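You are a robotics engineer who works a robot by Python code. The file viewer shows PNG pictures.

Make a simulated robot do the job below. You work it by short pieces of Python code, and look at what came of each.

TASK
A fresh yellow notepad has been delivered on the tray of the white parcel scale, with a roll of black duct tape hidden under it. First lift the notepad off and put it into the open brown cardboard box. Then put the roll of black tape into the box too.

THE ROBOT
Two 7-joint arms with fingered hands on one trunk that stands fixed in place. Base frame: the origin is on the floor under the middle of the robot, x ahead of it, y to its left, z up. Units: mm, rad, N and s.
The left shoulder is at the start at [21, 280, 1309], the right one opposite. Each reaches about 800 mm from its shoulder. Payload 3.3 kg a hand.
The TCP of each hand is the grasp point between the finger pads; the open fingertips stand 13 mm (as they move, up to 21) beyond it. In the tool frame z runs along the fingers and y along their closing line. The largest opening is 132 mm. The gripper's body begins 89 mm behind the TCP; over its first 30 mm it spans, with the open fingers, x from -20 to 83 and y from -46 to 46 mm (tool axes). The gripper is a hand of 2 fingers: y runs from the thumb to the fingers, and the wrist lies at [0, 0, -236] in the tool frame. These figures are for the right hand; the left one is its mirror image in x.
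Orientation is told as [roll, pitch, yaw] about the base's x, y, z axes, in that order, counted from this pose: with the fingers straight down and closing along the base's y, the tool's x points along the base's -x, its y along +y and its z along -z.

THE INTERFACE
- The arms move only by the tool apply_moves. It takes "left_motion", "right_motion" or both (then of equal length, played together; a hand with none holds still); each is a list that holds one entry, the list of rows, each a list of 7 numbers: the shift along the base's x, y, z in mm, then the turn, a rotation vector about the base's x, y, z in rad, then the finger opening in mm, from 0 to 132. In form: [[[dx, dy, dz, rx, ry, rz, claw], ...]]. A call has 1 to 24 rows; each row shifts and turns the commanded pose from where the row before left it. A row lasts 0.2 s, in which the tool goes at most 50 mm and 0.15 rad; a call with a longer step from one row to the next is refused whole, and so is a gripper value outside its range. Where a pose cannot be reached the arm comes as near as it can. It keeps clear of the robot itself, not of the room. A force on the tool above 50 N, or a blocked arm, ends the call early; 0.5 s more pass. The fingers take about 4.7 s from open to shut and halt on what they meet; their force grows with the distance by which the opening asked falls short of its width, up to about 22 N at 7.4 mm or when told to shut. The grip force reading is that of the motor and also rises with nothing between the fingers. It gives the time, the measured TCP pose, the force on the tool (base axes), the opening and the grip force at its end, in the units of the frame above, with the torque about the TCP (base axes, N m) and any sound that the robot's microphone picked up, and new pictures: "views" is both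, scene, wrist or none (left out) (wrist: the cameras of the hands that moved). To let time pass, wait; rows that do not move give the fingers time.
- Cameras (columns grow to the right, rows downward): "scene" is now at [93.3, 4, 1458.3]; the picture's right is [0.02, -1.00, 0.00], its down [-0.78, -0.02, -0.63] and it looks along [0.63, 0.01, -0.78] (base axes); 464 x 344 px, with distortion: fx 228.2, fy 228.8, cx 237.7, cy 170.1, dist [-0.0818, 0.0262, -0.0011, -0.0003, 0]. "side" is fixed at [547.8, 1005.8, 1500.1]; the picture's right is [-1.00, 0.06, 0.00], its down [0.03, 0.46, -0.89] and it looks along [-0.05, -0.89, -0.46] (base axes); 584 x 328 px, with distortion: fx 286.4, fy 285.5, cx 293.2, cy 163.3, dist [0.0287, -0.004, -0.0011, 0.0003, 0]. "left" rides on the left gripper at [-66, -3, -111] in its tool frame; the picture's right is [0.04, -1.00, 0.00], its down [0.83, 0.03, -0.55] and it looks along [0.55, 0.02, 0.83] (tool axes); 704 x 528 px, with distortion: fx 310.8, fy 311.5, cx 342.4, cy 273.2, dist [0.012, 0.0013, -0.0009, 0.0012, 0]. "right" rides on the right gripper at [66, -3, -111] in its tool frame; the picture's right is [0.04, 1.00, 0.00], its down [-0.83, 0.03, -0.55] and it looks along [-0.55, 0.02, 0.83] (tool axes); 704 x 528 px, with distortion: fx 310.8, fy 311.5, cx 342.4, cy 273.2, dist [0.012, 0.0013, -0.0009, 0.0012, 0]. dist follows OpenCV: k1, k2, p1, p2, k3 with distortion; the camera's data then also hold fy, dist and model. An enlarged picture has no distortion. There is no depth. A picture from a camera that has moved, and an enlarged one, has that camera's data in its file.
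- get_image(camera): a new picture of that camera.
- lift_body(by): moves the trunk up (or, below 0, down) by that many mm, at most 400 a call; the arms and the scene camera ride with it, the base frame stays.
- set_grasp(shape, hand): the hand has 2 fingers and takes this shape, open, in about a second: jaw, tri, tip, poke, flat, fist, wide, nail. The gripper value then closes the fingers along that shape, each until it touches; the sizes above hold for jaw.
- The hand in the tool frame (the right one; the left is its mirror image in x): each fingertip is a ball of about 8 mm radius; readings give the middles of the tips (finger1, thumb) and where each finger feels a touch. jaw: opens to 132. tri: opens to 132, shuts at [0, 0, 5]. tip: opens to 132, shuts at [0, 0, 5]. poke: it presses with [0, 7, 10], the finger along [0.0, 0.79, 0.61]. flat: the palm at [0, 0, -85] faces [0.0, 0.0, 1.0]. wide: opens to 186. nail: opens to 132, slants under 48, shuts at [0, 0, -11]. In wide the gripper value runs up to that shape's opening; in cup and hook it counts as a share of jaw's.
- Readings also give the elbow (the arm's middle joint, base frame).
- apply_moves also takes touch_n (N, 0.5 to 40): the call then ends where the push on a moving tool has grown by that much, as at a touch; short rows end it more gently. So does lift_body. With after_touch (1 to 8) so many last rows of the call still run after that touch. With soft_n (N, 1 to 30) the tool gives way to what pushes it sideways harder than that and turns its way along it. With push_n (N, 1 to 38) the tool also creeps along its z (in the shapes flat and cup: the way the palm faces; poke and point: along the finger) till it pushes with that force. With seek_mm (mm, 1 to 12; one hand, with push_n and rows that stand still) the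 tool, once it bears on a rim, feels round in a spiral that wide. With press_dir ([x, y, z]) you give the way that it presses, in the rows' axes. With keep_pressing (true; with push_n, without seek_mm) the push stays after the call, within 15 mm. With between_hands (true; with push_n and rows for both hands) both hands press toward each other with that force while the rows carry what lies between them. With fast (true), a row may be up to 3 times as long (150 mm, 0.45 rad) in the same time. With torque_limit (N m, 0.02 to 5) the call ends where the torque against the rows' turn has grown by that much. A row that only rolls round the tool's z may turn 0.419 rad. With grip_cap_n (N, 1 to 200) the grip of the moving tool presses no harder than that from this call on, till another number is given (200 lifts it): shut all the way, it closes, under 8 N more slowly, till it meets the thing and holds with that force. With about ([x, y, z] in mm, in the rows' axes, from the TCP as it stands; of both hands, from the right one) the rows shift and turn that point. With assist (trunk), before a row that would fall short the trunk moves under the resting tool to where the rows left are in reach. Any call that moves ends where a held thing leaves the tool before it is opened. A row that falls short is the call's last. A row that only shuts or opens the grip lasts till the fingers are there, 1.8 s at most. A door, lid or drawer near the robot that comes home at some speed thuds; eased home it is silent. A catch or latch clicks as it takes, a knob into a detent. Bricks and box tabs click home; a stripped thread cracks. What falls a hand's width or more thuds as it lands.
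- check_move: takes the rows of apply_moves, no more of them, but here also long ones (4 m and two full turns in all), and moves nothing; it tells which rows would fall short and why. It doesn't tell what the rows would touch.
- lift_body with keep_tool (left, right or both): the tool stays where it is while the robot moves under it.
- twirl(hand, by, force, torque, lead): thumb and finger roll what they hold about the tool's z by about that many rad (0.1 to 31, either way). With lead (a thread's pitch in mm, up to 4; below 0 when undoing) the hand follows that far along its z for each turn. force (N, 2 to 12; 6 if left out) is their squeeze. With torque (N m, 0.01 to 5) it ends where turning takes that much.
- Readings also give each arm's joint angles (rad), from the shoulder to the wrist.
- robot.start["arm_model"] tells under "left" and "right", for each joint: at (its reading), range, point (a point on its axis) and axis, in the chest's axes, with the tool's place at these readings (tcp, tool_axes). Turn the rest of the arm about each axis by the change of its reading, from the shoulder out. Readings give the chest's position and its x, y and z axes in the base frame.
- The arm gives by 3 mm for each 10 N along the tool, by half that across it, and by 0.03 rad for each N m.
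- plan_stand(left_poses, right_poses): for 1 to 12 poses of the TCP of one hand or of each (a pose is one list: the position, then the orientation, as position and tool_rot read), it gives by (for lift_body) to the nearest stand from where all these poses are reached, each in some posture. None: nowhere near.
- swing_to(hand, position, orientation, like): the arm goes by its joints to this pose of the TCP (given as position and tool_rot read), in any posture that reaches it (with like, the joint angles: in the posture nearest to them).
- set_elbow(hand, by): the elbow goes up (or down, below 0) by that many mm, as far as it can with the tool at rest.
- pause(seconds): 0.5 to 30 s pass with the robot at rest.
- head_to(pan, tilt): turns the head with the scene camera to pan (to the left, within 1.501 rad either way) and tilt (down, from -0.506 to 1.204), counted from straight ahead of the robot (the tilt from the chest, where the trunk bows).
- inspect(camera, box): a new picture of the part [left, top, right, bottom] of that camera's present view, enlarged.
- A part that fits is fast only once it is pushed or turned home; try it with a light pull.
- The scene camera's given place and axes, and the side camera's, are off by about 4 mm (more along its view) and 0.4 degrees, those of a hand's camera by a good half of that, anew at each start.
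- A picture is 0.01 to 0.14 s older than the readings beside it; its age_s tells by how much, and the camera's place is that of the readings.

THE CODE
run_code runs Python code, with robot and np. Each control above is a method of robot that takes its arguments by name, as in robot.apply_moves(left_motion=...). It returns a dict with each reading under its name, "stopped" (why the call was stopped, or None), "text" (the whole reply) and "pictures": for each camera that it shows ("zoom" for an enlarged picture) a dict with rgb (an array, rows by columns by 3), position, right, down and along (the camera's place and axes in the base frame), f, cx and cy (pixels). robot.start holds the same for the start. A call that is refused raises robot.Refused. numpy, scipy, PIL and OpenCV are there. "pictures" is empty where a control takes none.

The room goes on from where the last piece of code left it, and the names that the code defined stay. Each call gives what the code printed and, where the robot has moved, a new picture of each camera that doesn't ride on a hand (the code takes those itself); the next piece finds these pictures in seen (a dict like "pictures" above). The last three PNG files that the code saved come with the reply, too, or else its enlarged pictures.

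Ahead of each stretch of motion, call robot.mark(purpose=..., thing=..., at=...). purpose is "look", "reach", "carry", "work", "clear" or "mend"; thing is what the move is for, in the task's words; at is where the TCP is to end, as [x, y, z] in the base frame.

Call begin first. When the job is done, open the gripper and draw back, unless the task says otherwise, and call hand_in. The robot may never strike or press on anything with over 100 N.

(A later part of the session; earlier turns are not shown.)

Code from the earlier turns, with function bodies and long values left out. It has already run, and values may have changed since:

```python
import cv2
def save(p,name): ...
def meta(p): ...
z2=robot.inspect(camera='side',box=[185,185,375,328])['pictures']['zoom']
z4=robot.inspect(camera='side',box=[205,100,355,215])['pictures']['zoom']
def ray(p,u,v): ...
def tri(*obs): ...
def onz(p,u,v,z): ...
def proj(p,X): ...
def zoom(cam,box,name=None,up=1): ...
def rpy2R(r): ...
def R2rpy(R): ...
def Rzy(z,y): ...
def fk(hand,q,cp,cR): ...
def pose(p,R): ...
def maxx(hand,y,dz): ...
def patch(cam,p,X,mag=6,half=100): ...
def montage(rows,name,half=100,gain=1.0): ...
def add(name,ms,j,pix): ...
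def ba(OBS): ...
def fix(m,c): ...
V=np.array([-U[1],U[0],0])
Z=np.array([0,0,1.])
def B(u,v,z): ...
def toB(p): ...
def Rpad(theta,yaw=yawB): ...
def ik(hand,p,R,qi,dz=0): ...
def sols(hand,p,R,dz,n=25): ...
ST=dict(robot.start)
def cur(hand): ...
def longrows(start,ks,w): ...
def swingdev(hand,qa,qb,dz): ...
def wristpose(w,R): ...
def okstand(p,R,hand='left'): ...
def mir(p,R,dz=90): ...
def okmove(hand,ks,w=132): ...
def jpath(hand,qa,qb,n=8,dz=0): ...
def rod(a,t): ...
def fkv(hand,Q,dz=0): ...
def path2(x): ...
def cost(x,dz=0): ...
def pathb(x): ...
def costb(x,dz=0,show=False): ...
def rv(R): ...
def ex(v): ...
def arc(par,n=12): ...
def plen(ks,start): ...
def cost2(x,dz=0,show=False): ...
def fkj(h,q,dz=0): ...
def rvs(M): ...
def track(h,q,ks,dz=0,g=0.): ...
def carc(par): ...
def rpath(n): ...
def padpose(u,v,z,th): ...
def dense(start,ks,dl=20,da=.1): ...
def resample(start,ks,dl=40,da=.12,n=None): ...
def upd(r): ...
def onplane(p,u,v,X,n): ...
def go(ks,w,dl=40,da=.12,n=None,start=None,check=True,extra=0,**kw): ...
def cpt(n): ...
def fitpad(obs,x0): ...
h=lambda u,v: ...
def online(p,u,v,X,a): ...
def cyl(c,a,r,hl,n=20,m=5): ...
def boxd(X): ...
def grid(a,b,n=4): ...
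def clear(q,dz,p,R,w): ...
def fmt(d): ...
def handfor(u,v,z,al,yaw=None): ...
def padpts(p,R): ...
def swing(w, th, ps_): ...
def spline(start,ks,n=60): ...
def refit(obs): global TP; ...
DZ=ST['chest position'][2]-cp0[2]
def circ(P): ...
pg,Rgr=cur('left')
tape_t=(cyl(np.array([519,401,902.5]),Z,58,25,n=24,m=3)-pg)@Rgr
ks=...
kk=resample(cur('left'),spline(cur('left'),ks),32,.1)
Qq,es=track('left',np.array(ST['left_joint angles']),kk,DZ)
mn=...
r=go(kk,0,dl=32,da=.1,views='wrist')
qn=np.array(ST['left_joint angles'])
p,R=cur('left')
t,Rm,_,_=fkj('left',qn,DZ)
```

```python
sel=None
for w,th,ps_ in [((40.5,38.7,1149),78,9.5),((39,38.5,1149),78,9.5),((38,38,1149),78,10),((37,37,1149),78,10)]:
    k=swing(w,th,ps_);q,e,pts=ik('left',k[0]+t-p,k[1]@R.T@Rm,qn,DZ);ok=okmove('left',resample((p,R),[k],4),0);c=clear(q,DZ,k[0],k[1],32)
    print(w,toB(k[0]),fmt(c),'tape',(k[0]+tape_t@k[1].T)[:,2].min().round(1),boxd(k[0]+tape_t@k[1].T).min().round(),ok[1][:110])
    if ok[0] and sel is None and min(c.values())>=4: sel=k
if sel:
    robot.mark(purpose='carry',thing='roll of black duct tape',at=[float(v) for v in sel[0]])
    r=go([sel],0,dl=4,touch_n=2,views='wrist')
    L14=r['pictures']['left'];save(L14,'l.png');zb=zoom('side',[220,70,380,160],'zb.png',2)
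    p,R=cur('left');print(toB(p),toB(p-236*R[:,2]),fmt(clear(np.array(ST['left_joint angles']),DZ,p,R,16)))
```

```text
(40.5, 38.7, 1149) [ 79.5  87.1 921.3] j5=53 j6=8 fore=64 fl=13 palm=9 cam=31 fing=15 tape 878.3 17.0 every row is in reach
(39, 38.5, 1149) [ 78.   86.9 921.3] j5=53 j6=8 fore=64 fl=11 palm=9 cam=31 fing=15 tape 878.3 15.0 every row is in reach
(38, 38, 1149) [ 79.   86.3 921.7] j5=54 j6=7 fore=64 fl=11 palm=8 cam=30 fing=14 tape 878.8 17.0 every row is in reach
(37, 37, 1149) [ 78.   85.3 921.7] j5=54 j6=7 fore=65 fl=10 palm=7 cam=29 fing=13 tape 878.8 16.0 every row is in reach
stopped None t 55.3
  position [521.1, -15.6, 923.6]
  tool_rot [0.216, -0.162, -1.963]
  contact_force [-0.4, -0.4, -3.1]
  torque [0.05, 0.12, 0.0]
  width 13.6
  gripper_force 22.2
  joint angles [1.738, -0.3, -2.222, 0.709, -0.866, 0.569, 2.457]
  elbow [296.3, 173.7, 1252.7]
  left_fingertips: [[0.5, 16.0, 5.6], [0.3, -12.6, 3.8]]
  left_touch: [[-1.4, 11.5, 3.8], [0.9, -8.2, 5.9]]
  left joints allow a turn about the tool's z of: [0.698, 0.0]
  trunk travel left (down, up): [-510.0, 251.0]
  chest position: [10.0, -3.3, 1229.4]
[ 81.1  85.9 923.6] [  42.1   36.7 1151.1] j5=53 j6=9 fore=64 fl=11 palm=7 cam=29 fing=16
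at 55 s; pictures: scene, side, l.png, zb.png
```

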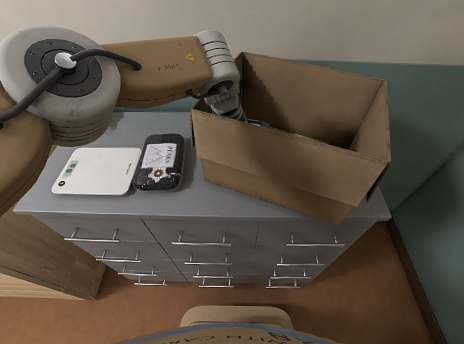

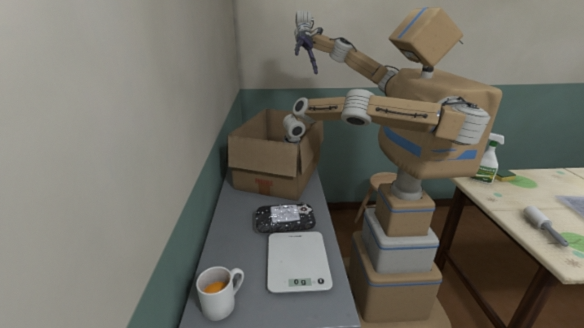

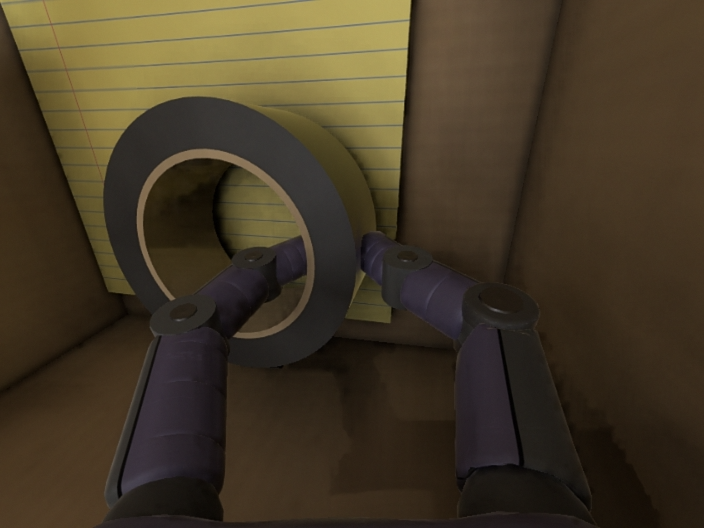

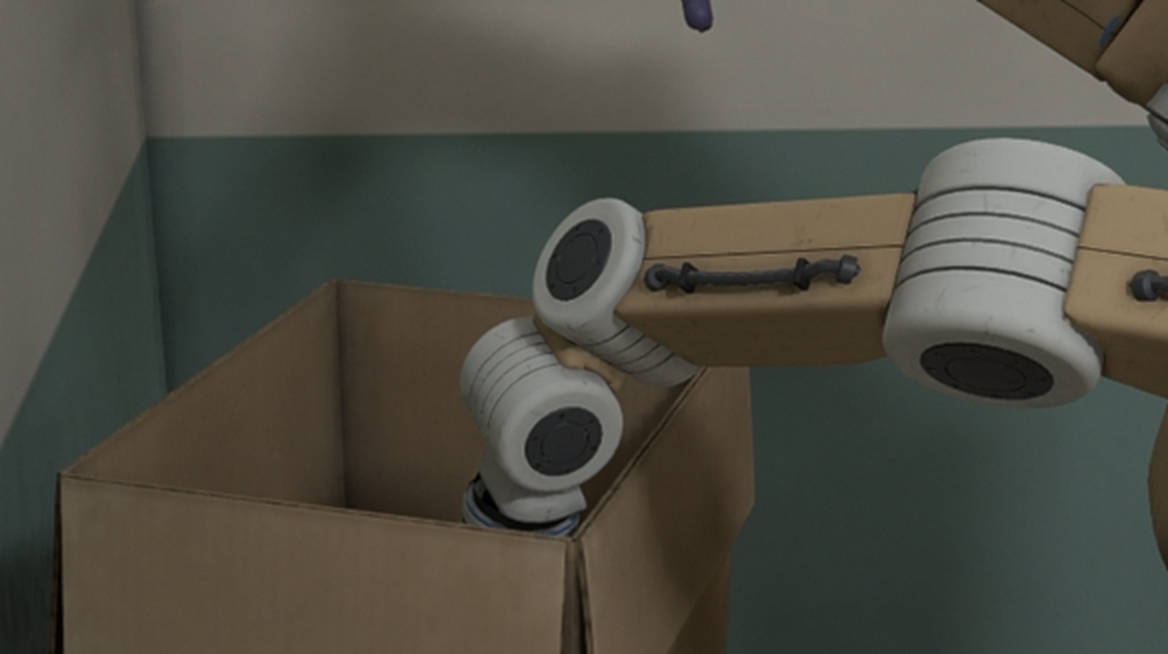

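```python
robot.mark(purpose='clear',thing='roll of black duct tape',at=[480,170,1190])
r=upd(robot.apply_moves(left_motion=[[[0,0,0,0,0,0,w] for w in (18,24,34)]],views='wrist'));L15=r['pictures']['left'];save(L15,'l.png')
p,R=cur('left')
ks=[(p+[0,0,35]+1.5*V,R),swing((41,33,1270),72,13),swing((30,5,1375),66,16),wristpose((420,190,1395),swing((0,0,0),66,14)[1])]
kk=resample((p,R),spline((p,R),ks),28,.1);qn=np.array(ST['left_joint angles']);Qq,es=track('left',qn,kk,DZ)
for k,q in zip(kk,Qq):print(toB(k[0]),fmt(clear(q,DZ,k[0],k[1],34)))
print(kk[-1][0],okmove('left',kk,34))
```

```text
stopped None t 56.9
  position [521.4, -17.1, 923.0]
  tool_rot [0.218, -0.161, -1.966]
  contact_force [0.3, -0.8, 0.1]
  torque [0.01, 0.01, 0.01]
  width 35.3
  gripper_force 0.0
  joint angles [1.74, -0.297, -2.217, 0.714, -0.866, 0.564, 2.457]
  elbow [296.3, 173.7, 1252.7]
  left_mean force: [0.0, 0.1, -0.74]
  left_fingertips: [[0.2, 25.7, 4.9], [0.2, -25.6, 3.7]]
  left joints allow a turn about the tool's z of: [0.698, 0.0]
  trunk travel left (down, up): [-510.0, 251.0]
  chest position: [9.7, -3.4, 1229.4]
[ 82.2  87.6 949.6] j5=82 j6=32 fore=93 fl=19 palm=9 cam=31 fing=15
[ 83.4  90.4 976. ] j5=104 j6=54 fore=114 fl=25 palm=10 cam=34 fing=17
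[  86.3   95.1 1002. ] j5=125 j6=77 fore=136 fl=34 palm=17 cam=41 fing=21
[  90.2  100.2 1027.8] j5=143 j6=100 fore=155 fl=52 palm=25 cam=49 fing=25
[  94.5  104.4 1053.8] j5=162 j6=123 fore=174 fl=72 palm=34 cam=62 fing=28
[  98.6  107.  1079.9] j5=181 j6=146 fore=194 fl=94 palm=47 cam=81 fing=31
[ 101.6  107.7 1106.3] j5=201 j6=169 fore=215 fl=116 palm=66 cam=101 fing=41
[ 102.4  106.2 1132.8] j5=222 j6=194 fore=236 fl=139 palm=87 cam=123 fing=58
[  98.8  101.  1158.5] j5=245 j6=218 fore=259 fl=161 palm=109 cam=145 fing=73
[  86.3   89.7 1178.6] j5=266 j6=237 fore=280 fl=179 palm=126 cam=161 fing=78
[  66.8   74.6 1188.1] j5=281 j6=248 fore=294 fl=189 palm=134 cam=169 fing=75
[  45.5   58.9 1191. ] j5=290 j6=254 fore=303 fl=192 palm=138 cam=172 fing=70
[  24.    43.3 1190.6] j5=297 j6=260 fore=310 fl=194 palm=140 cam=172 fing=64
[   2.4   27.9 1188.5] j5=303 j6=267 fore=316 fl=198 palm=146 cam=171 fing=60
[ -19.2   12.5 1185.8] j5=311 j6=275 fore=323 fl=204 palm=153 cam=171 fing=58
[ 487.3368  103.9755 1185.8074] (True, 'every row is in reach')
at 57 s; pictures: scene, side, l.png
```

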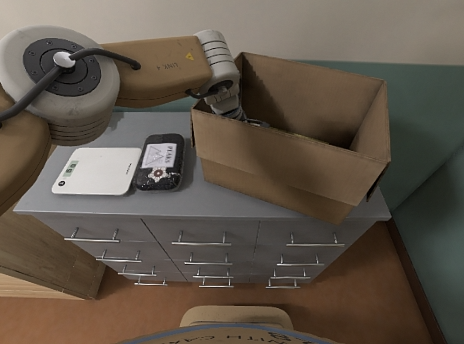

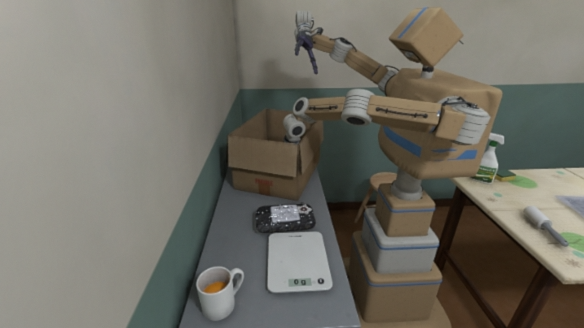

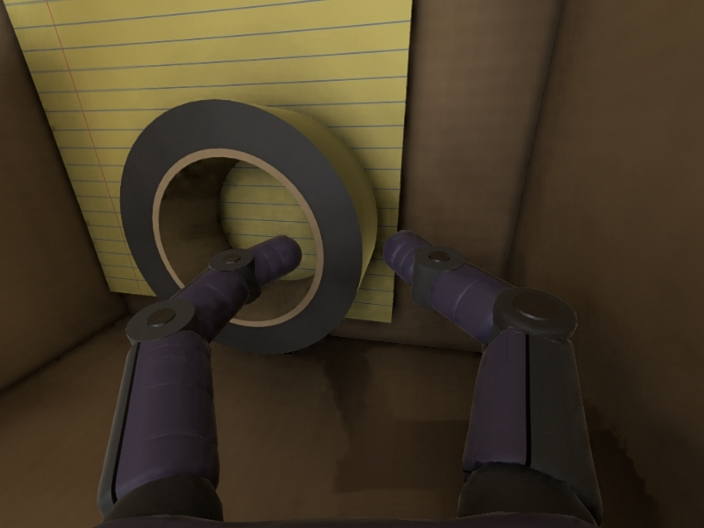

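```python
robot.mark(purpose='clear',thing='roll of black duct tape',at=[float(v) for v in kk[-1][0]])
rows=[r_[:6]+[34. if i<5 else 132.] for i,r_ in enumerate(longrows((p,R),kk,0))]
r=upd(robot.apply_moves(left_motion=[rows],views='wrist'));L16=r['pictures']['left'];save(L16,'l.png')
ze=zoom('side',[205,100,355,215],'ze.png');zf=zoom('side',[185,185,375,328],'zf.png')
for nm,a_,b_ in [('box',z4,ze),('mug',z2,zf)]:
    A_=cv2.cvtColor(a_['rgb'],cv2.COLOR_RGB2GRAY);B_=cv2.cvtColor(b_['rgb'],cv2.COLOR_RGB2GRAY)
    x0,y0,x1,y1=(150,110,380,280) if nm=='box' else (95,180,200,312)
    loc=cv2.minMaxLoc(cv2.matchTemplate(B_,A_[y0:y1,x0:x1],cv2.TM_CCOEFF_NORMED))[3];print(nm,'shift px',loc[0]-x0,loc[1]-y0)
```

```text
stopped None t 60.3
  position [485.4, 104.8, 1187.6]
  tool_rot [0.433, -0.221, -2.028]
  contact_force [-0.5, 0.2, -0.3]
  torque [0.01, 0.01, -0.01]
  width 131.8
  gripper_force 0.0
  joint angles [2.335, 0.356, -1.892, 1.461, -1.066, 0.567, 2.473]
  elbow [238.0, 359.3, 1414.5]
  left_fingertips: [[0.1, 74.2, 5.0], [0.4, -74.9, 4.8]]
  left joints allow a turn about the tool's z of: [5.76, -0.698]
  trunk travel left (down, up): [-510.0, 251.0]
  chest position: [8.5, -1.2, 1229.7]
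box shift px -4 0
mug shift px 0 0
at 60 s; pictures: scene, side, l.png, ze.png, zf.png
```

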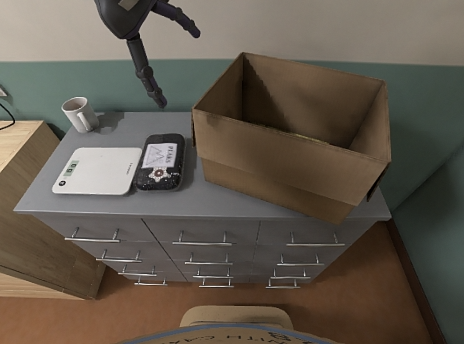

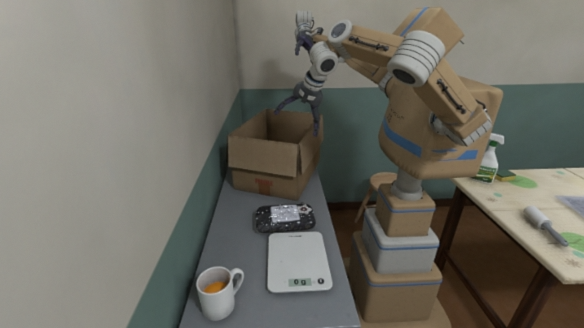

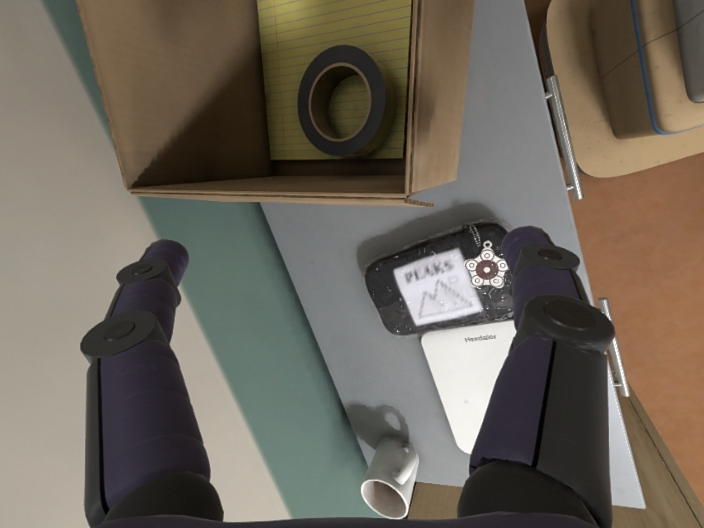

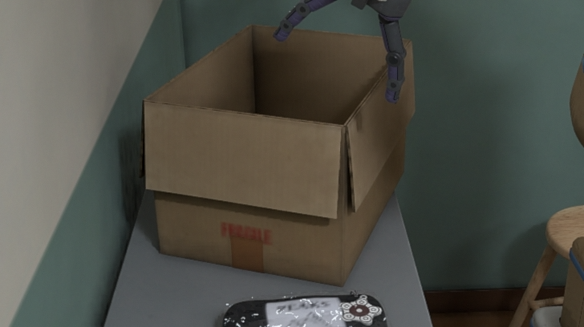

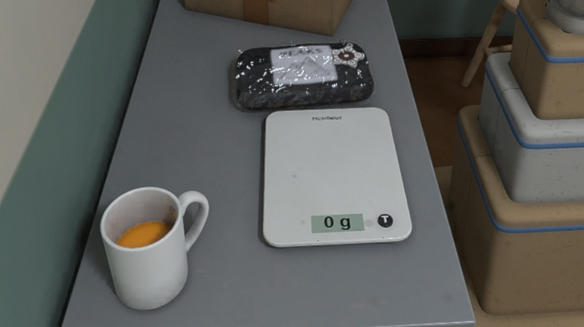

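Request:
hand_in()

```text
Handed in.
```

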